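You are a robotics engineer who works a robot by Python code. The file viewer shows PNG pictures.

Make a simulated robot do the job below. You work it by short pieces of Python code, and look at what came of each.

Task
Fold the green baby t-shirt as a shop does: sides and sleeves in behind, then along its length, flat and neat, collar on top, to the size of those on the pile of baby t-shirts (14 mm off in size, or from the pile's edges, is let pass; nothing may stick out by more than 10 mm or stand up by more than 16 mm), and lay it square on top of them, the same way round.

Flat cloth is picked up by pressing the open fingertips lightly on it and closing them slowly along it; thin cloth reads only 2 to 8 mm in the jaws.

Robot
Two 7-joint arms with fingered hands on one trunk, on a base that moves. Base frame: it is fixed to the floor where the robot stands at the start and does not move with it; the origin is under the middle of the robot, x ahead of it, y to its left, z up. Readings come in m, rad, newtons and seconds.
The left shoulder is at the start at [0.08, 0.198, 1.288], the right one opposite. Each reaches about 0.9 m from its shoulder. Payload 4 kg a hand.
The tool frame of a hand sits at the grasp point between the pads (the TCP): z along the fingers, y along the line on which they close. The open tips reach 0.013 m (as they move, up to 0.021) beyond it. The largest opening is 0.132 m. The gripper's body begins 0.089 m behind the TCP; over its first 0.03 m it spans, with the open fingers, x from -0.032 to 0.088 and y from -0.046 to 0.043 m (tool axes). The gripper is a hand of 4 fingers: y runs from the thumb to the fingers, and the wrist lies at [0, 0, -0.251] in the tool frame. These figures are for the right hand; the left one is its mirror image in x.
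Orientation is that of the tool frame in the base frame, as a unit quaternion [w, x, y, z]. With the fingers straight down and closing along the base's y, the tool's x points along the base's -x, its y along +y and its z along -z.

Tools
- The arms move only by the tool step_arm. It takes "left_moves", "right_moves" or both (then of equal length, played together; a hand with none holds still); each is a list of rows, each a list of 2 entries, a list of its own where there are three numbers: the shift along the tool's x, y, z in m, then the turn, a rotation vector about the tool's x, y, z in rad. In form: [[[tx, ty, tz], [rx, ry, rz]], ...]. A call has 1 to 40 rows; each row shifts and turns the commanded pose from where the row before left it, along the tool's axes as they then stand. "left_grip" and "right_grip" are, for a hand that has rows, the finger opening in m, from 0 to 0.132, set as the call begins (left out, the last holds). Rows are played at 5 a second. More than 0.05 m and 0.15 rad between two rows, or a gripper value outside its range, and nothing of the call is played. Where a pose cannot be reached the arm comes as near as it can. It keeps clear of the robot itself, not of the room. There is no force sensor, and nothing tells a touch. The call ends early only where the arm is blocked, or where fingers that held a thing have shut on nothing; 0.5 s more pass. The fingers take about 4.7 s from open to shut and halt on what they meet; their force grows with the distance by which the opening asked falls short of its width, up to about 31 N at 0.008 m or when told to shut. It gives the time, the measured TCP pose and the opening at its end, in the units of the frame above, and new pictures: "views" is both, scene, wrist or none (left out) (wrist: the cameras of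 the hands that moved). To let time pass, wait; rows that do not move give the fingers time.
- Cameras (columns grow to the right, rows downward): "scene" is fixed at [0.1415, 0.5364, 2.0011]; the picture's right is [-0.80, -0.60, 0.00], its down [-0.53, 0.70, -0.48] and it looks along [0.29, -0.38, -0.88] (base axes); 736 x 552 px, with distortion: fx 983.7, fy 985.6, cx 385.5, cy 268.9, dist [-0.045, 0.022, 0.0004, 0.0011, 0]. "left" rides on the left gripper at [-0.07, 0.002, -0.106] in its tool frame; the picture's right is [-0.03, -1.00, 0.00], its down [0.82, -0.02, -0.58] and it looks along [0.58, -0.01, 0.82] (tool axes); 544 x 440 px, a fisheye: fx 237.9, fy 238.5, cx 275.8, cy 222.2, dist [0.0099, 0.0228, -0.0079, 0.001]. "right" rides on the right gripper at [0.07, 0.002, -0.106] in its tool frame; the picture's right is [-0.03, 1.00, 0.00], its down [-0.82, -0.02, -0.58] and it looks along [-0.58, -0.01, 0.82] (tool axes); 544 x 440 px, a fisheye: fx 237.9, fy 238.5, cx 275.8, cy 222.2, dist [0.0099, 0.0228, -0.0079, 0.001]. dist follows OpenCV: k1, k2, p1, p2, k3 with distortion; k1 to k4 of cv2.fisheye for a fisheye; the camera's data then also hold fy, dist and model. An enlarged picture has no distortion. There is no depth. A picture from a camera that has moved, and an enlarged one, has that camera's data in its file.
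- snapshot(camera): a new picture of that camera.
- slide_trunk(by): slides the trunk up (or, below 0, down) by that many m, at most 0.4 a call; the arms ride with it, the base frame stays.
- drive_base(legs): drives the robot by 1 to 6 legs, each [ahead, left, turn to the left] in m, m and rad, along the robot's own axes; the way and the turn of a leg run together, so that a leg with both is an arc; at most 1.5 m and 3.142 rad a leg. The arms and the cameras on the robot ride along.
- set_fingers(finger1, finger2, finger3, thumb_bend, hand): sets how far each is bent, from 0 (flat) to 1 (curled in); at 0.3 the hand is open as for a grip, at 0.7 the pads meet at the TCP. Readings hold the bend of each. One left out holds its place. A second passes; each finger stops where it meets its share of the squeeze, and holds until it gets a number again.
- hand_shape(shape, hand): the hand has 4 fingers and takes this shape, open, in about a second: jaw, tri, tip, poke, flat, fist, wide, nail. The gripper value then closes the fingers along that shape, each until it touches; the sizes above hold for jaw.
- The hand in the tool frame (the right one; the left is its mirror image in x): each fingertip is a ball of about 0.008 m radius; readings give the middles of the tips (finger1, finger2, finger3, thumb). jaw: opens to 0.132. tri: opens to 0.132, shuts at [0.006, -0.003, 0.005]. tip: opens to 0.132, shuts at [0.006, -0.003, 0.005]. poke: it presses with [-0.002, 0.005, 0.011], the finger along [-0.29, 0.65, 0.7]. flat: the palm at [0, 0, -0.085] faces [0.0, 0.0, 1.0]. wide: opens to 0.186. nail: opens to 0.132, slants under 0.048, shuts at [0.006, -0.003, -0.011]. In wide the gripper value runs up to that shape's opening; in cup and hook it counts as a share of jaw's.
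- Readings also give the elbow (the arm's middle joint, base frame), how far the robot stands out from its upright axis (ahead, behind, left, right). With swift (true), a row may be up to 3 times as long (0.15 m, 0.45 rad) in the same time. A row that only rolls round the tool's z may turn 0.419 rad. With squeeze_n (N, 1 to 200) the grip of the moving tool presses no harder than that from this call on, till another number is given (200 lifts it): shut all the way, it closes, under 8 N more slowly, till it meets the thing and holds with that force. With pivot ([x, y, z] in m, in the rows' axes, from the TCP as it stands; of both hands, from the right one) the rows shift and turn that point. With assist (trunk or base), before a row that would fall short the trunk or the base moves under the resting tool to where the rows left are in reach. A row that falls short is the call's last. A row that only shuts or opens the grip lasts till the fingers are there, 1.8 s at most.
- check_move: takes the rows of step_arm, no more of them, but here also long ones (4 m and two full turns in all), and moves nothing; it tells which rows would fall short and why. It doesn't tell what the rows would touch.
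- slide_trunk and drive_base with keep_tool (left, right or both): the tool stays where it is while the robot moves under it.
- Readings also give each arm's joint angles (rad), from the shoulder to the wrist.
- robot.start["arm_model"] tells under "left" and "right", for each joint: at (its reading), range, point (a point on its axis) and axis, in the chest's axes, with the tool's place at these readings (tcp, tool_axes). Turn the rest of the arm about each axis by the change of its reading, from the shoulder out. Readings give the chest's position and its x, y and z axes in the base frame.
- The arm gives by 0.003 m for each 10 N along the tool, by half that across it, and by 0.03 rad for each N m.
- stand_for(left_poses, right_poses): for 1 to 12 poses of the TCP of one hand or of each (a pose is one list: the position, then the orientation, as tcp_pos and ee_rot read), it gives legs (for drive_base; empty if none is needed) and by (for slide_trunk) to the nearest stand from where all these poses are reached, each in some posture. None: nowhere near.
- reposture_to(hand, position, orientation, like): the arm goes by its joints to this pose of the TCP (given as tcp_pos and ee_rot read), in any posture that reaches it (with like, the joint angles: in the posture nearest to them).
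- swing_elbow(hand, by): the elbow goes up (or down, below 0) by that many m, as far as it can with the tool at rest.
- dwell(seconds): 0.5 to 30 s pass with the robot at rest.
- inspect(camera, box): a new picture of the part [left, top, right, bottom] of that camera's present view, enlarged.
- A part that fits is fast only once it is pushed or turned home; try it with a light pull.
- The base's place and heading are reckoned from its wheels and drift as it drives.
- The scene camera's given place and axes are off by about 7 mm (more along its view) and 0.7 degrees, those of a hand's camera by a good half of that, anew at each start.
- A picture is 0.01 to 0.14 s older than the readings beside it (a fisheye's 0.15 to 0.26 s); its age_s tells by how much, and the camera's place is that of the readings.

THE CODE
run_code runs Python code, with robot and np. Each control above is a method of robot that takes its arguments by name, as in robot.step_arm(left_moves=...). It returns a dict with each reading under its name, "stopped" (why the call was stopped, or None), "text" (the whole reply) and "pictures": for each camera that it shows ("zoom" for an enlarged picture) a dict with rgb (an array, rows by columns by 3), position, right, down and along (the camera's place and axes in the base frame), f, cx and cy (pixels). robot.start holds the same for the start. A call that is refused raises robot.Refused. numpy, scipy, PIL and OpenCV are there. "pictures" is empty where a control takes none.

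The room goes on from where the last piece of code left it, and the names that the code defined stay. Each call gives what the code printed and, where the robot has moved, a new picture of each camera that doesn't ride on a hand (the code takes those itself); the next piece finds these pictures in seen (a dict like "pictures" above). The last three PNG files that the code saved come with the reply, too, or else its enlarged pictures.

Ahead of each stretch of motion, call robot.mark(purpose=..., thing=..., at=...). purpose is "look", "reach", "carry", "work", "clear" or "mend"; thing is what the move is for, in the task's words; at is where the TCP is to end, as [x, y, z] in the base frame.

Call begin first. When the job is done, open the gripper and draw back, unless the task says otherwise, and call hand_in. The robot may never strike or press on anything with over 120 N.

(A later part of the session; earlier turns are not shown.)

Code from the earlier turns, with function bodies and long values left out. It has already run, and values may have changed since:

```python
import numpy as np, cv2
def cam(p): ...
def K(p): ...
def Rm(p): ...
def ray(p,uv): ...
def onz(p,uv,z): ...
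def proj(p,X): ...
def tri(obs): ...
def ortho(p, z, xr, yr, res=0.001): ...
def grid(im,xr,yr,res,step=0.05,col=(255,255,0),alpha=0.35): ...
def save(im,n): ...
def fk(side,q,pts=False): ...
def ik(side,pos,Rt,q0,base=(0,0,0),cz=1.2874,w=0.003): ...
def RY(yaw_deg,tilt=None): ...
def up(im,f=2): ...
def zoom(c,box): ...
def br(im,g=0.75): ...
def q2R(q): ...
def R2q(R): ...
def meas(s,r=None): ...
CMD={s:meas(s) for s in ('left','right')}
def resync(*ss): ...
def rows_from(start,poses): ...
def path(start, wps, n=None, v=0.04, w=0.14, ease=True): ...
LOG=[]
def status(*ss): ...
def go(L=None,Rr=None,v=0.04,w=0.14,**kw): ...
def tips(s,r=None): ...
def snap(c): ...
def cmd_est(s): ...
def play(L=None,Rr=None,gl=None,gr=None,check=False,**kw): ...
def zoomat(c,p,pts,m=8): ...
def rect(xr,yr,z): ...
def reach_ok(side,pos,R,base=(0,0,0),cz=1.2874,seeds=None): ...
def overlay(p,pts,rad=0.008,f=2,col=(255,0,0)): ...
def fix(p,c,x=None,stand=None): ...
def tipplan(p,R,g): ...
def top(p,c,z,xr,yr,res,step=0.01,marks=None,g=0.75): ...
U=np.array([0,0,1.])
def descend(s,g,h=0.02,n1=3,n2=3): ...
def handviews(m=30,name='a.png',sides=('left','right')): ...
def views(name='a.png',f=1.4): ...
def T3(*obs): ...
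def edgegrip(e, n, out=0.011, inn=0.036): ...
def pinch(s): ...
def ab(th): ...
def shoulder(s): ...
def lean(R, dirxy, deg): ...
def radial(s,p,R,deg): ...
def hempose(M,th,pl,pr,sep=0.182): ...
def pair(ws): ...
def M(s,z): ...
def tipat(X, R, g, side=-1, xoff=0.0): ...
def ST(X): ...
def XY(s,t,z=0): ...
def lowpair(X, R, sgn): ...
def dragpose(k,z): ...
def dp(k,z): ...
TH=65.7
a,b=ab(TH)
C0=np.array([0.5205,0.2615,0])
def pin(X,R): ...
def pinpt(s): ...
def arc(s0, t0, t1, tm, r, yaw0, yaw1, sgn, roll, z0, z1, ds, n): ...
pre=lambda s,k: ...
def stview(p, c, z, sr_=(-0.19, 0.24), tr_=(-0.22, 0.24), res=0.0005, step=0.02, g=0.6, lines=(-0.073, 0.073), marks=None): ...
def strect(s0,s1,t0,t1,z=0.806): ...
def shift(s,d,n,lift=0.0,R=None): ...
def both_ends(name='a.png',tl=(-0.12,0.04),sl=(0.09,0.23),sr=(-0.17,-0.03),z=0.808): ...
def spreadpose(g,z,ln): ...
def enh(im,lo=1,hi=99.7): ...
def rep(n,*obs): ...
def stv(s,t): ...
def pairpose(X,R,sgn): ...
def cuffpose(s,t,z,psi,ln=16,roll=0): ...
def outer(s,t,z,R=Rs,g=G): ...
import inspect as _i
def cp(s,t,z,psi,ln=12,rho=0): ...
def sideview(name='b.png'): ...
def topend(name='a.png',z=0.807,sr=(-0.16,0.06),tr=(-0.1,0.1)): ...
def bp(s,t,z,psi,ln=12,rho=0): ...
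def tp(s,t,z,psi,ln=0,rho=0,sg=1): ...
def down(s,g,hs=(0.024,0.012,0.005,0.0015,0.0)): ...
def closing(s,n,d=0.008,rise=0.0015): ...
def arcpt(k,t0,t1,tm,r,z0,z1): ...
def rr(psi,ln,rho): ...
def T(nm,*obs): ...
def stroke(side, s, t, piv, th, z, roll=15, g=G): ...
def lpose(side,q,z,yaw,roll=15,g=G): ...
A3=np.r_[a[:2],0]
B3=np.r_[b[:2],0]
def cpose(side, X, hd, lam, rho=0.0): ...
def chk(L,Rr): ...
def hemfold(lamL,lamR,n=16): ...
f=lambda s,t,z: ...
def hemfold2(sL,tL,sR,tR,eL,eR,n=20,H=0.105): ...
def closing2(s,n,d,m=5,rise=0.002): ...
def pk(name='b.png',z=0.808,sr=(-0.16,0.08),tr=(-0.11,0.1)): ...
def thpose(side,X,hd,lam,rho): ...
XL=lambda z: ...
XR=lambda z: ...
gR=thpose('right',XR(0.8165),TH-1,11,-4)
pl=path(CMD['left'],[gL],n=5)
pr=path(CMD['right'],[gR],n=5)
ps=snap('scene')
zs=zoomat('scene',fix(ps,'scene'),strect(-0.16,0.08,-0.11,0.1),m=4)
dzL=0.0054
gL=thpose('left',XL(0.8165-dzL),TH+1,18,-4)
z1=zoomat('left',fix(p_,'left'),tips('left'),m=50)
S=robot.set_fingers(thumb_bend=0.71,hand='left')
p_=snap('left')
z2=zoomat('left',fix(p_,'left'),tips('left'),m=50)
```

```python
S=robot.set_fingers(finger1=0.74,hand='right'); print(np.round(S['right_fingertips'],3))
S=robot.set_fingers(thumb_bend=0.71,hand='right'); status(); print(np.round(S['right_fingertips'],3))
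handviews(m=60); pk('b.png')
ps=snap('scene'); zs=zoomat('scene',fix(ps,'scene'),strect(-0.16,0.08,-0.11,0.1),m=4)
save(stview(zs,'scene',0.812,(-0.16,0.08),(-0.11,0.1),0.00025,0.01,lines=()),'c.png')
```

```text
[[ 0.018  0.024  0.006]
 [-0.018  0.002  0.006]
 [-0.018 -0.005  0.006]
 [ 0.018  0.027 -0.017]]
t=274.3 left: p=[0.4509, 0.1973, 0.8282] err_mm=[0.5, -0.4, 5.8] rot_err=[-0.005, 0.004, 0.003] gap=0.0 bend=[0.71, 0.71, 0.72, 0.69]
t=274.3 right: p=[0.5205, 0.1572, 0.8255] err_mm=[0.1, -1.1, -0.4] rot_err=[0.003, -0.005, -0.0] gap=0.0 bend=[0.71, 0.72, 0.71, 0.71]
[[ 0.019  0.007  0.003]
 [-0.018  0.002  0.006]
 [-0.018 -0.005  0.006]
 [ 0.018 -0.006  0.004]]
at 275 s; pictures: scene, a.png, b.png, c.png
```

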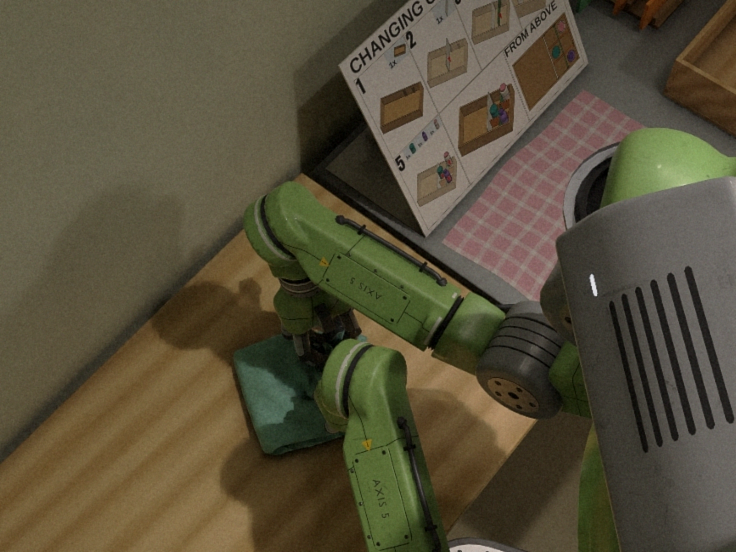

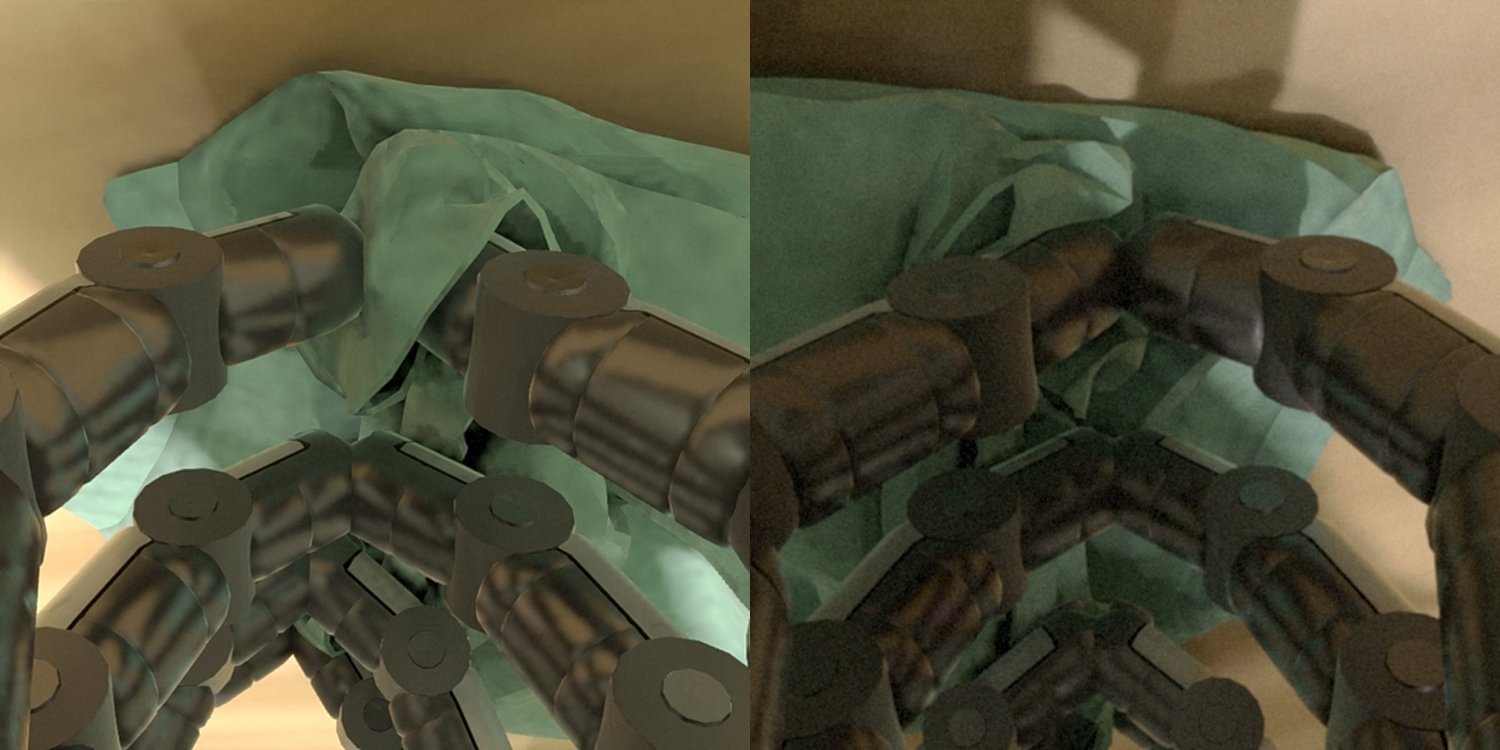

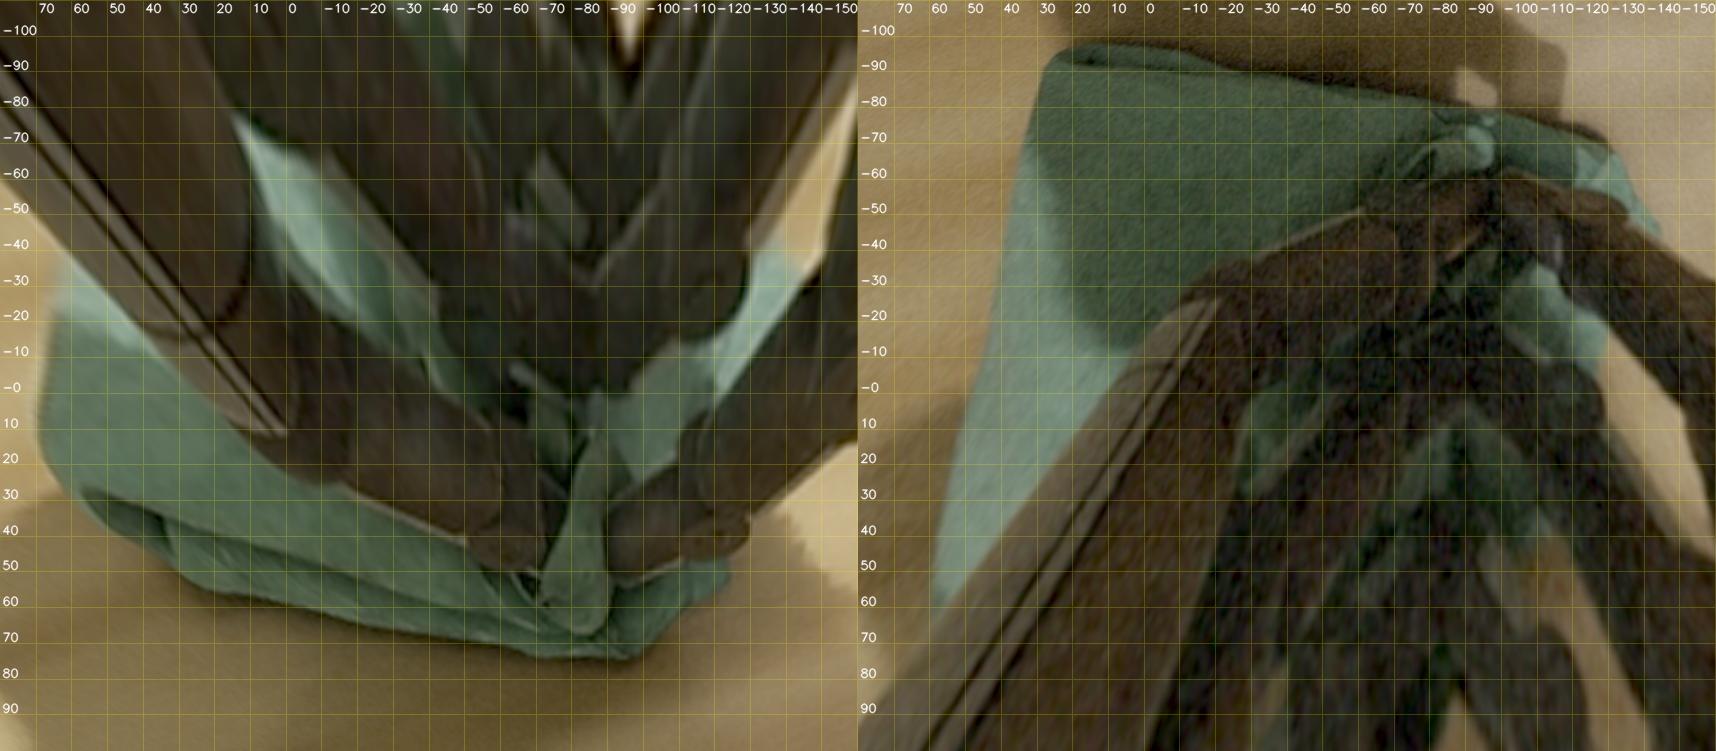

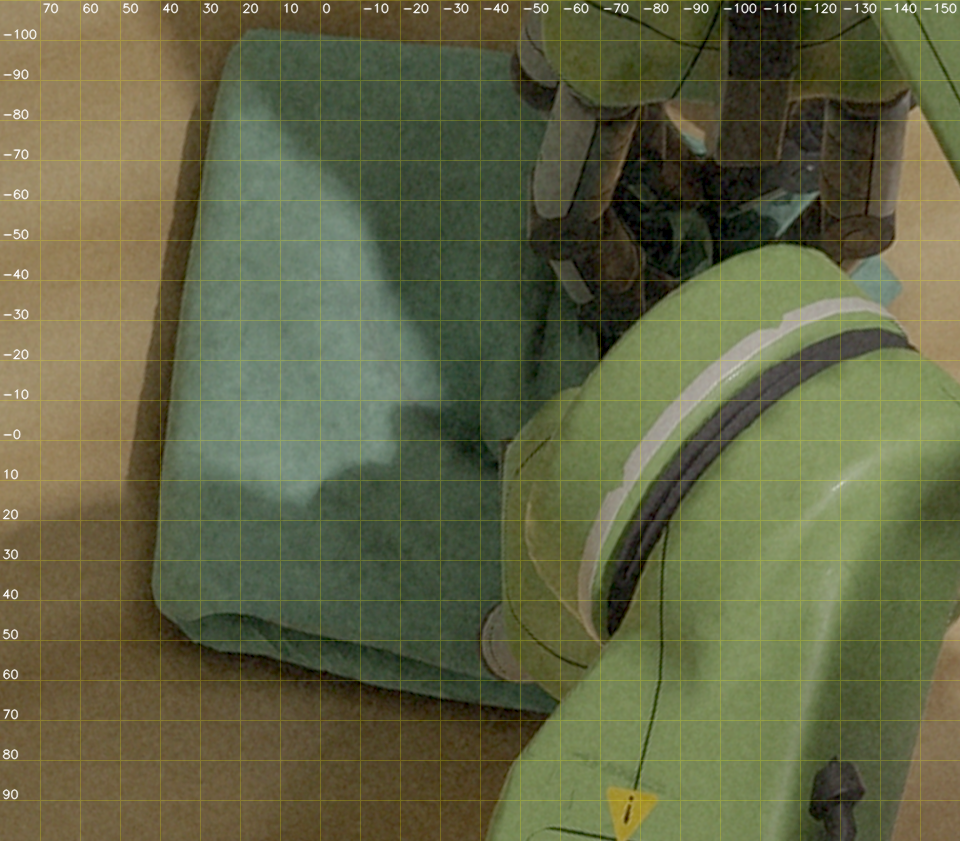

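```python
p,R=CMD['right']
g1=(p+U*0.012-A3*0.008,R); g2=(p+U*0.04-A3*0.016-B3*0.012,R)
robot.mark(purpose='mend',thing='far hem corner of the green baby t-shirt',at=[float(x) for x in g2[0]])
r=play(None,path(CMD['right'],[g1],n=2))
r=play(None,path(CMD['right'],[g2],n=5),gr=0.034)
handviews(m=75)
pr_=snap('right'); zr=zoomat('right',fix(pr_,'right'),strect(-0.15,0.04,-0.1,0.0),m=2)
save(stview(zr,'right',0.812,(-0.16,0.05),(-0.11,0.02),0.00018,0.01,lines=(),marks=tips('right')),'b.png')
ps=snap('scene'); zs=zoomat('scene',fix(ps,'scene'),strect(-0.16,0.08,-0.11,0.1),m=4)
save(stview(zs,'scene',0.812,(-0.16,0.08),(-0.11,0.1),0.00025,0.01,lines=()),'c.png')
```

```text
t=275.4 right: p=[0.5163, 0.1506, 0.837] err_mm=[-0.8, -0.4, -0.9] rot_err=[-0.0, -0.0, 0.0] gap=0.0 bend=[0.71, 0.72, 0.71, 0.71]
t=277.0 right: p=[0.5245, 0.1384, 0.8657] err_mm=[-0.3, -0.4, -0.2] rot_err=[-0.002, 0.002, 0.0] gap=0.034 bend=[0.6, 0.6, 0.6, 0.6]
at 277 s; pictures: scene, a.png, b.png, c.png
```

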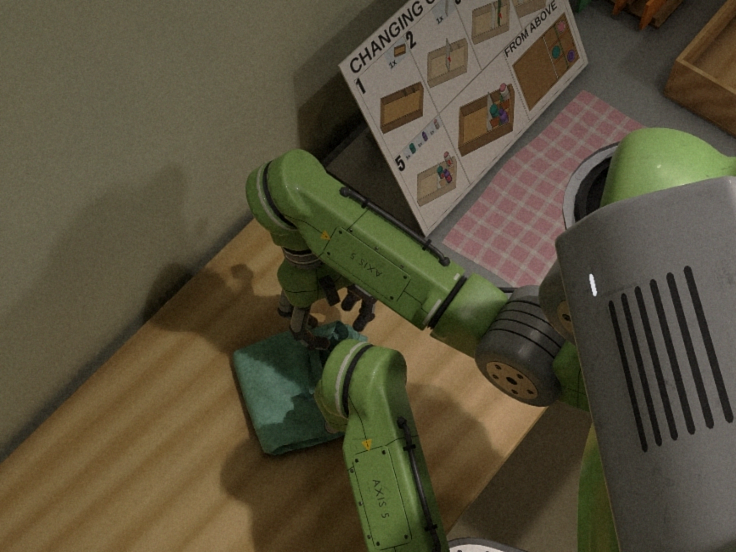

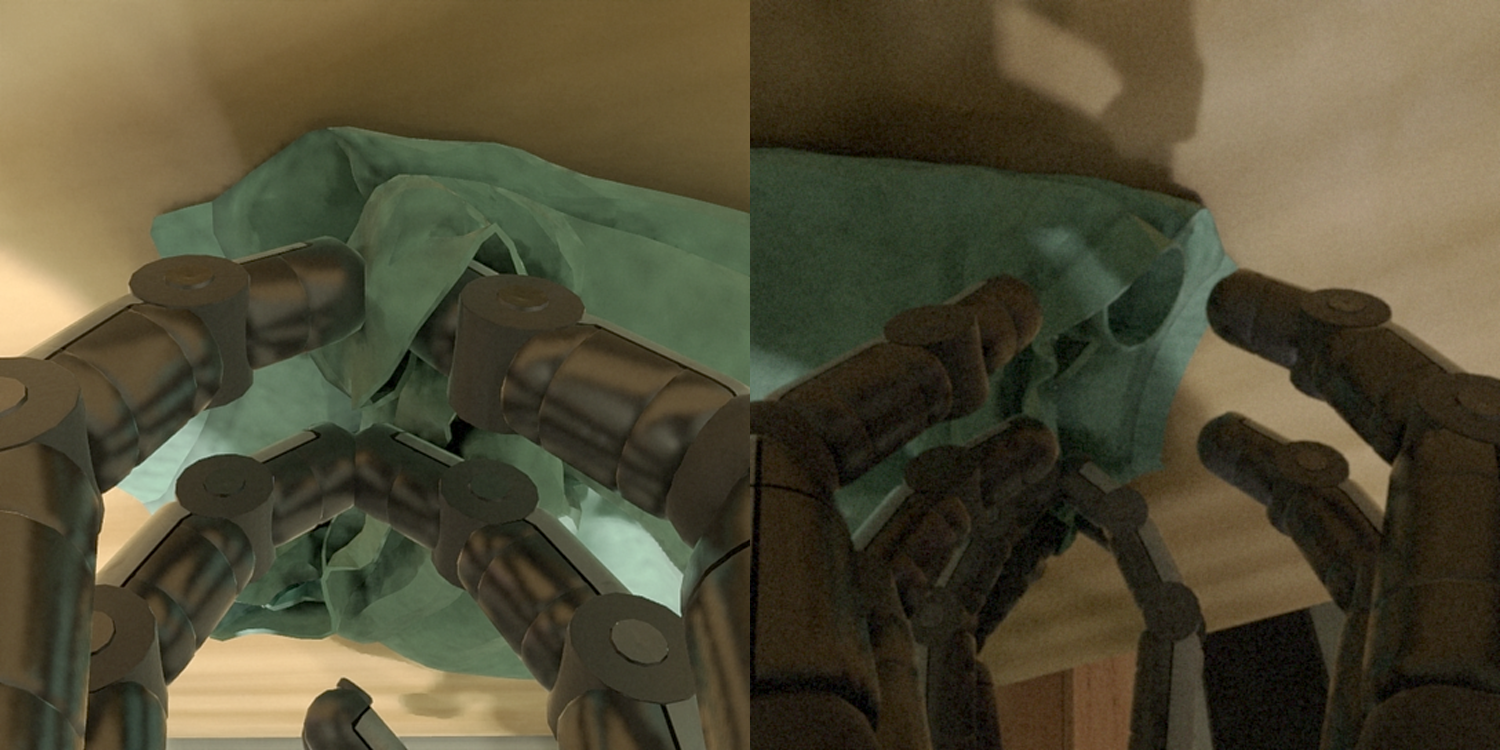

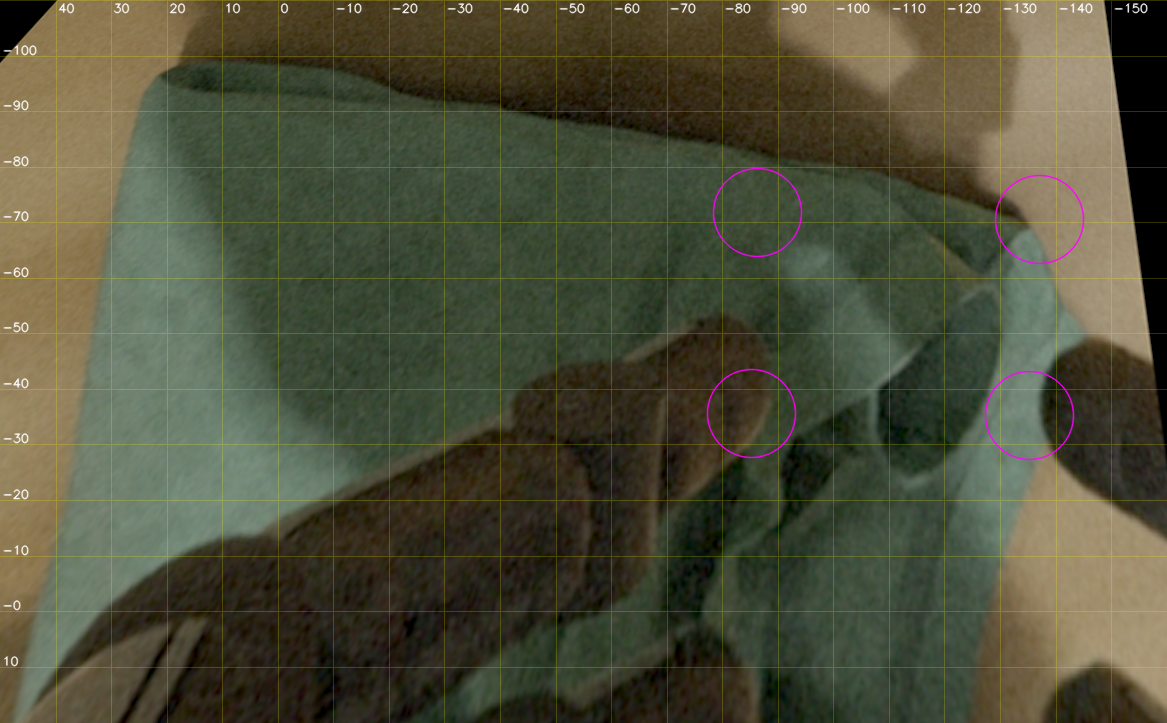

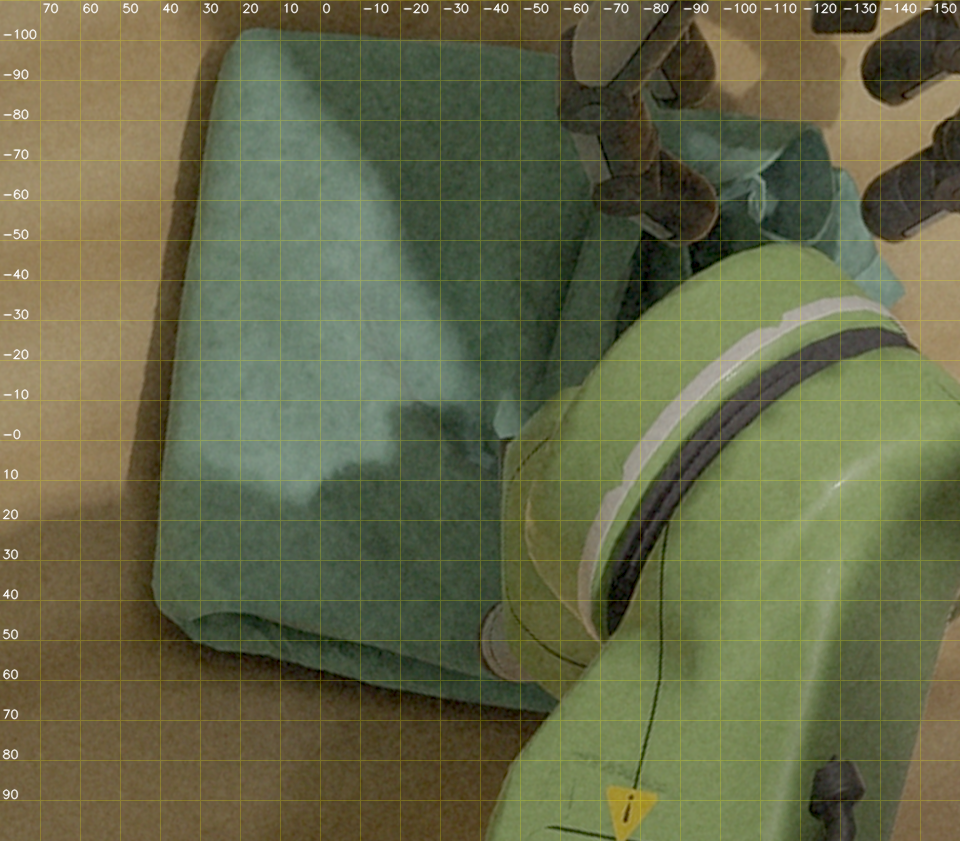

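```python
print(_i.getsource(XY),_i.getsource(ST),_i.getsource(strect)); print(a,b,C0)
cm=XY(-0.134,0.006,0)
OLD=(TH,a.copy(),b.copy(),C0.copy())
TH=57.6; a=np.array([np.cos(np.radians(TH)),np.sin(np.radians(TH)),0.0])[:len(OLD[1])]; b=np.array([-np.sin(np.radians(TH)),np.cos(np.radians(TH)),0.0])[:len(OLD[1])]
C0=cm[:len(OLD[3])]+0.1355*a; A3=np.r_[a[:2],0]; B3=np.r_[b[:2],0]; print(C0)
box=np.array([XY(s,t,z) for s in (-0.14,-0.05) for t in (-0.09,0.0) for z in (0.805,0.84)])
Z={}
for c in ('right','scene','left'):
    p_=snap(c); Z[c]=zoomat(c,fix(p_,c),box,m=2)
ims=[cv2.resize(br(Z[c]['rgb'],0.45),(int(Z[c]['rgb'].shape[1]*1.6),int(Z[c]['rgb'].shape[0]*1.6)),interpolation=cv2.INTER_CUBIC) for c in Z]
for im,nm in zip(ims,'abc'): save(im,nm+'.png')
print(np.round(ST(tips('left')),3),np.round(tips('left')[:,2],3),np.round(ST(tips('right')),3),np.round(tips('right')[:,2],3))
```

```text
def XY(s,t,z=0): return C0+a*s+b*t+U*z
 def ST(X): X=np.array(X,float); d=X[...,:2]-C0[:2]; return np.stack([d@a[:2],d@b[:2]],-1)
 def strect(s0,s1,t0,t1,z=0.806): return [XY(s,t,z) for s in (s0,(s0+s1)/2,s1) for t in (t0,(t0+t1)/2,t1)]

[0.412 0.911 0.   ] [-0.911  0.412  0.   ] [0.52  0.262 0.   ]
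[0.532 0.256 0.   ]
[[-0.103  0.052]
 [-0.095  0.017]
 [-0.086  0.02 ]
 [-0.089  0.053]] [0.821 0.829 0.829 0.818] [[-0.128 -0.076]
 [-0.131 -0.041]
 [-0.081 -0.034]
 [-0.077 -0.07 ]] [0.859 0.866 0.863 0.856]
at 277 s; pictures: a.png, b.png, c.png
```

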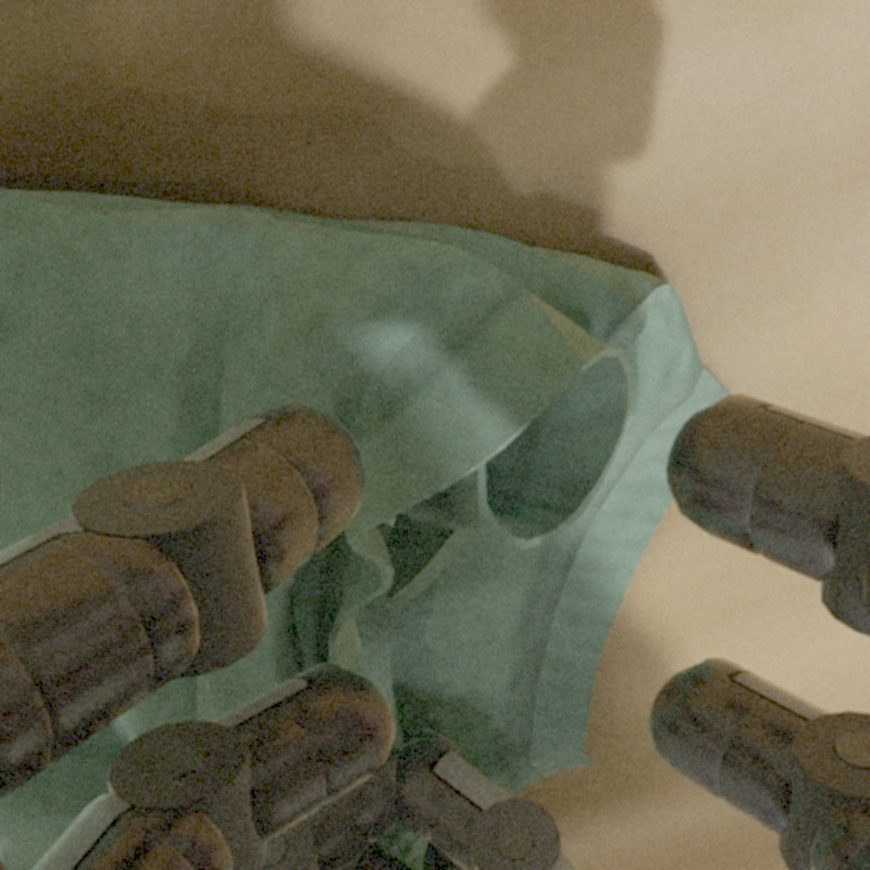

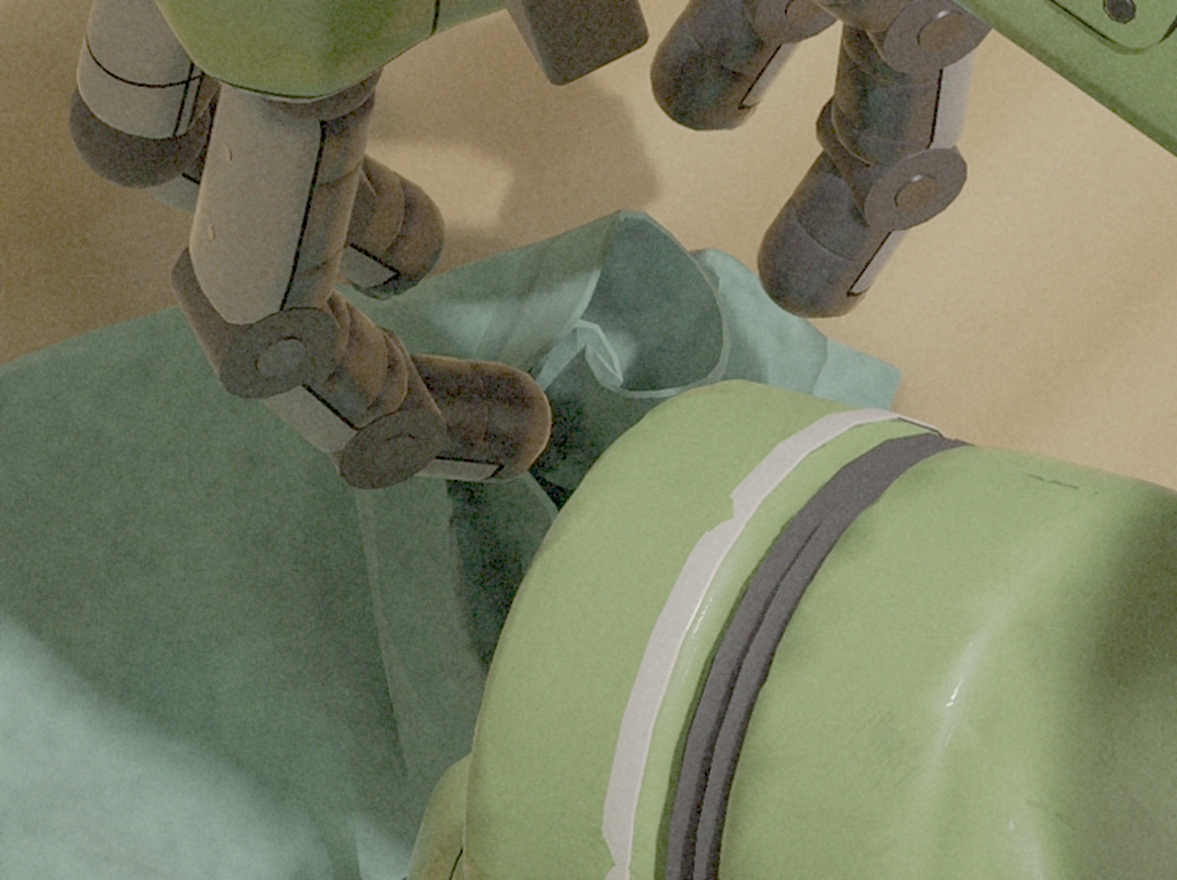

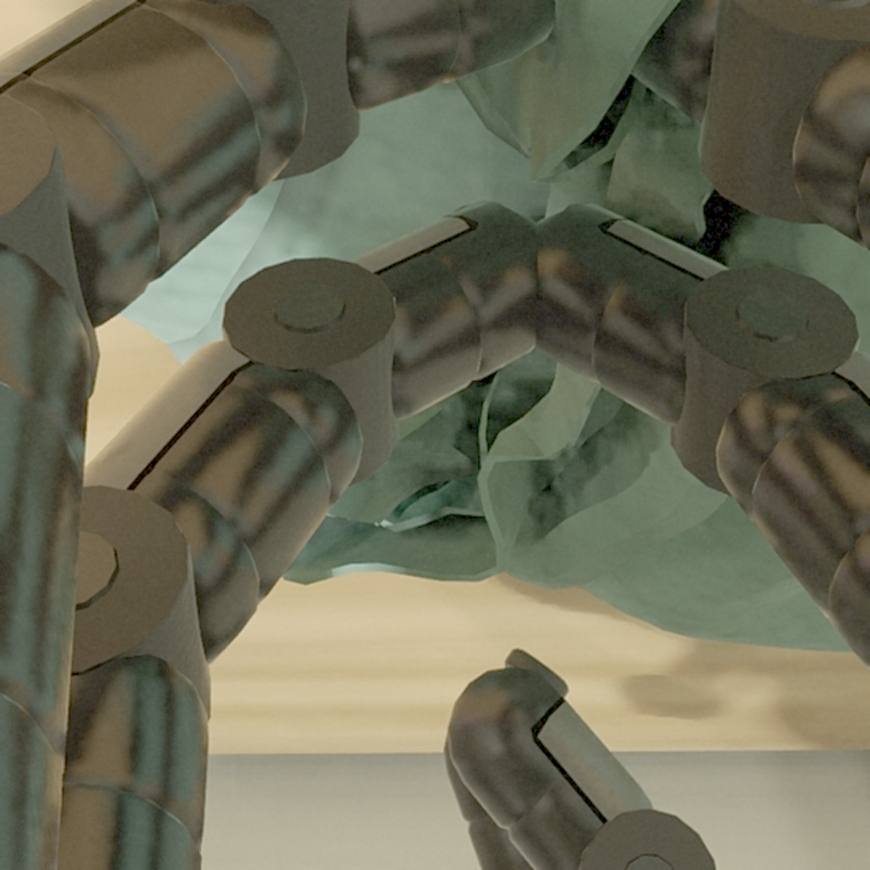

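```python
q={c:fix(Z[c],c) for c in Z}; u=lambda x,y: np.array([x,y])/1.6
T('ring outer apex',(q['right'],u(612,350)),(q['scene'],u(622,211)))
T('ring inner join',(q['right'],u(482,466)),(q['scene'],u(585,320)))
T('ring low',(q['right'],u(525,541)),(q['scene'],u(660,396)))
T('ring front',(q['right'],u(625,425)),(q['scene'],u(718,300)))
T('shoulder corner',(q['right'],u(667,284)),(q['scene'],u(705,250)))
T('collar tip far',(q['right'],u(728,395)),(q['scene'],u(900,371)))
save(stview(Z['right'],'right',0.825,(-0.15,-0.04),(-0.1,0.0),0.00012,0.01,lines=()),'a.png')
```

```text
ring outer apex [-0.113 -0.074] 0.8307 [0.003 0.003]
ring inner join [-0.1   -0.058] 0.8339 [0.001 0.001]
ring low [-0.107 -0.044] 0.8324 [0.001 0.001]
ring front [-0.12  -0.059] 0.8243 [0.001 0.001]
shoulder corner [-0.124 -0.073] 0.811 [0.003 0.003]
collar tip far [-0.143 -0.049] 0.8006 [0. 0.]
at 277 s; pictures: a.png
```

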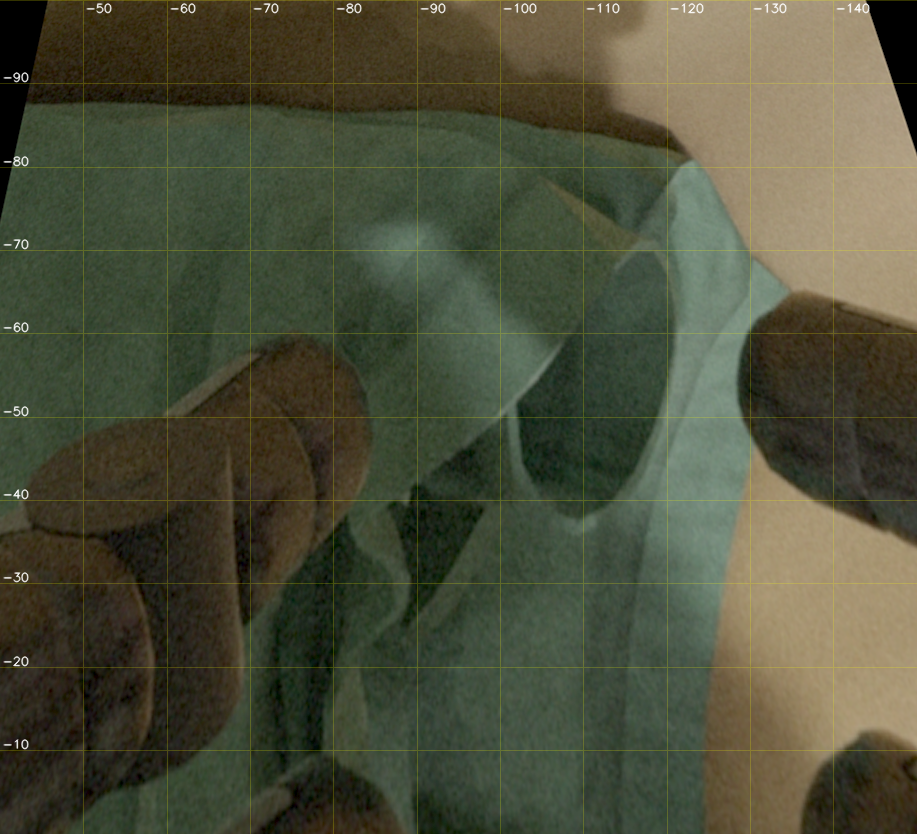

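```python
g=cpose('right',XY(-0.106,-0.066,0.8207),TH-6,12,0)
pr=path(CMD['right'],[(g[0]+0.018*U,g[1])],n=4)+down('right',g,(0.008,0.002,0.0)); c=chk(None,pr); print(c)
if c.startswith('every'):
    robot.mark(purpose='mend',thing='far hem corner of the green baby t-shirt',at=[float(x) for x in g[0]])
    r=play(None,pr); print(np.round(ST(tips('right')),3),np.round(tips('right')[:,2],4))
    handviews(m=55,sides=('right',))
    ps=snap('scene'); zs=zoomat('scene',fix(ps,'scene'),box,m=2); save(br(zs['rgb'],0.45),'b.png')
```

```text
every row is in reach
t=278.9 right: p=[0.5184, 0.1414, 0.829] err_mm=[-0.0, -0.3, -0.3] rot_err=[0.002, 0.002, 0.002] gap=0.034 bend=[0.6, 0.6, 0.6, 0.6]
[[-0.132 -0.063]
 [-0.127 -0.028]
 [-0.078 -0.033]
 [-0.081 -0.069]] [0.82  0.828 0.829 0.821]
at 279 s; pictures: scene, a.png, b.png
```

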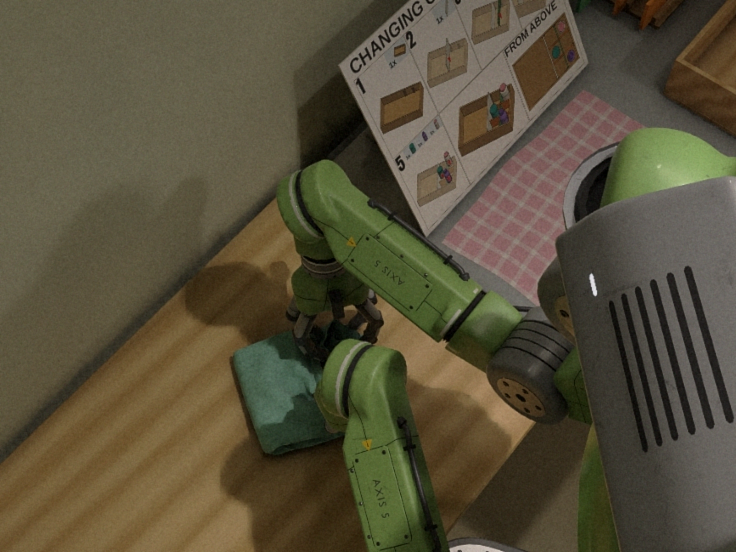

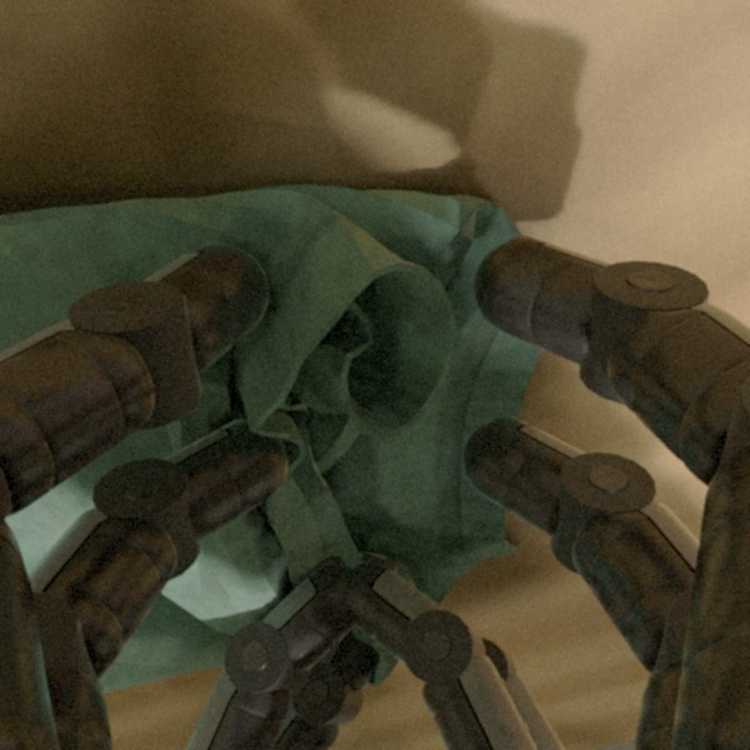

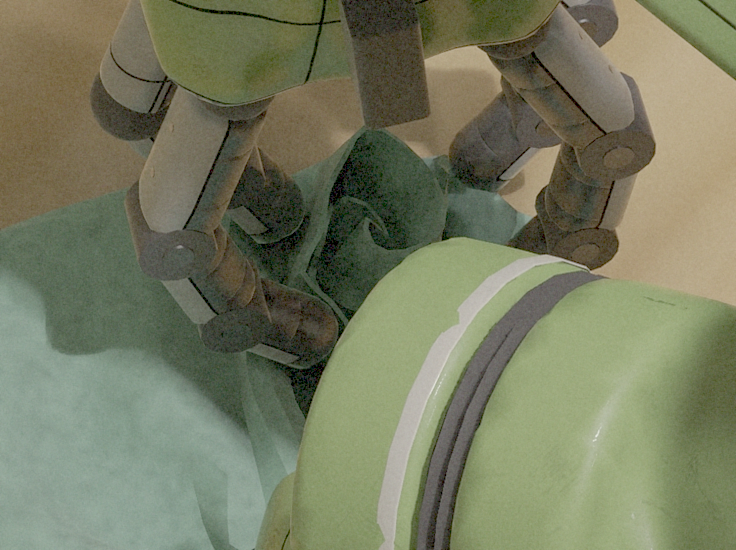

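```python
p,R=CMD['right']
r=play(None,[(p+A3*0.005*k+U*0.002*k,R) for k in (0.15,0.3,0.5,0.7,0.85,1,1)],gr=0.0); print(pinch('right'),np.round(ST(tips('right')),3),np.round(tips('right')[:,2],4))
handviews(m=55)
ps=snap('scene'); zs=zoomat('scene',fix(ps,'scene'),box,m=2); save(br(zs['rgb'],0.45),'b.png')
```

```text
t=282.5 right: p=[0.5209, 0.1454, 0.8309] err_mm=[-0.2, -0.5, -0.4] rot_err=[0.0, 0.003, 0.002] gap=0.0 bend=[0.68, 0.72, 0.71, 0.7]
[0.014 0.008] [[-0.112 -0.065]
 [-0.101 -0.03 ]
 [-0.093 -0.032]
 [-0.098 -0.066]] [0.822 0.829 0.829 0.821]
at 283 s; pictures: scene, a.png, b.png
```

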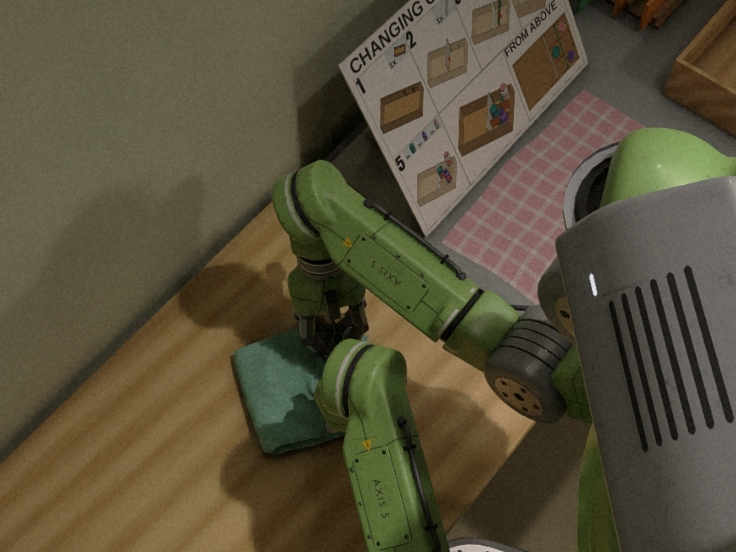

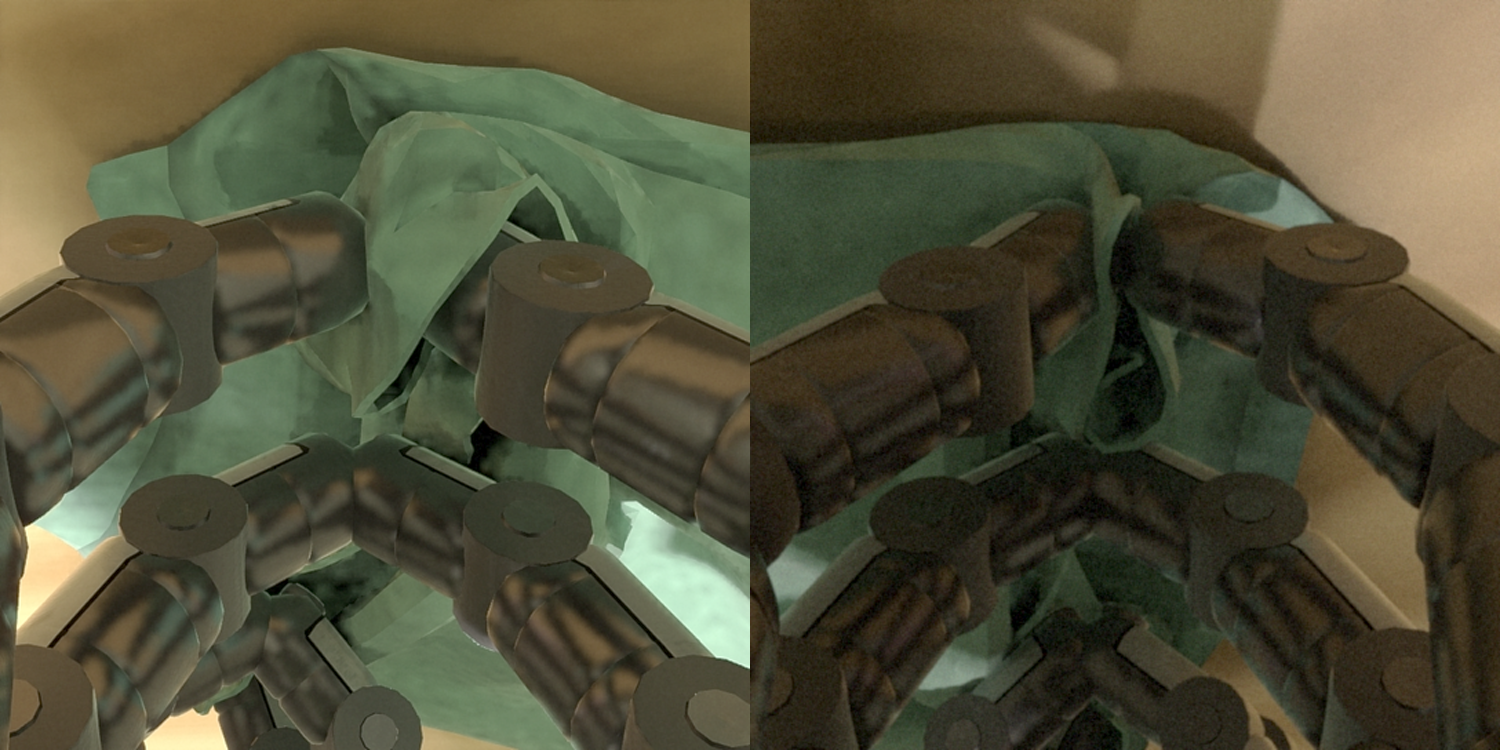

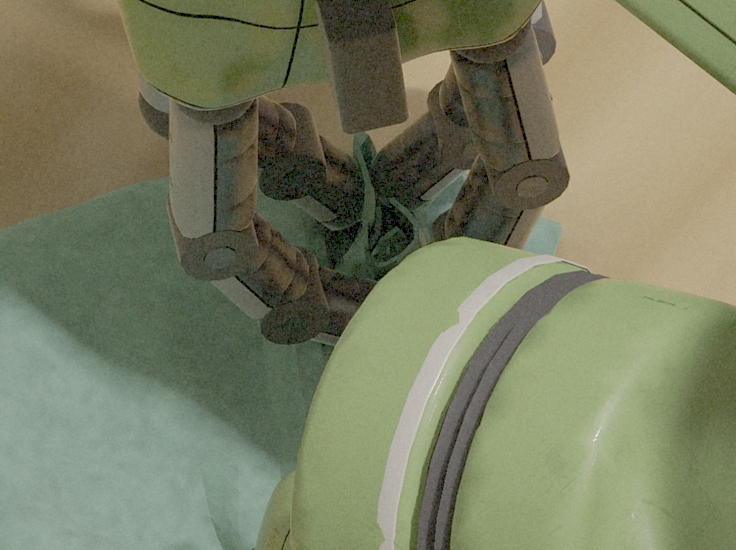

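```python
def pairX(side): p,R=CMD[side]; return p+R@np.array([-0.018 if side=='left' else 0.018,0,0.005])
print(ST(pairX('left')),pairX('left')[2],ST(pairX('right')),pairX('right')[2])
wL=[cpose('left',XY(-0.082,0.053,0.838),TH+6,18,0),cpose('left',XY(-0.045,0.054,0.885),TH+2,18,0),cpose('left',XY(0.000,0.054,0.912),TH,18,0)]
wR=[cpose('right',XY(-0.088,-0.066,0.843),TH-4,12,0),cpose('right',XY(-0.052,-0.067,0.890),TH-1,11,0),cpose('right',XY(-0.006,-0.068,0.917),TH,11,0)]
pl=path(CMD['left'],wL,n=10); pr=path(CMD['right'],wR,n=10); c=chk(pl,pr); print(c)
if c.startswith('every'):
    robot.mark(purpose='mend',thing='length fold of the green baby t-shirt',at=[float(x) for x in wR[-1][0]])
    r=play(pl,pr); print(pinch('left'),pinch('right'))
    handviews(m=70); pk('b.png',z=0.806,sr=(-0.17,0.08),tr=(-0.11,0.11))
    ps=snap('scene'); zs=zoomat('scene',fix(ps,'scene'),strect(-0.16,0.08,-0.11,0.1),m=4)
    save(stview(zs,'scene',0.806,(-0.16,0.08),(-0.11,0.1),0.00025,0.01,lines=()),'c.png')
```

```text
[-0.097  0.053] 0.8121380177273136 [-0.101 -0.066] 0.8227
every row is in reach
t=285.0 left: p=[0.5009, 0.2775, 0.9269] err_mm=[0.9, 0.7, 4.6] rot_err=[-0.009, 0.001, -0.0] gap=0.0 bend=[0.72, 0.71, 0.72, 0.7]
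t=285.0 right: p=[0.5723, 0.224, 0.9247] err_mm=[-0.3, 0.3, -0.6] rot_err=[-0.001, 0.004, -0.005] gap=0.0 bend=[0.68, 0.72, 0.71, 0.7]
[0.015 0.01 ] [0.014 0.008]
at 286 s; pictures: scene, a.png, b.png, c.png
```

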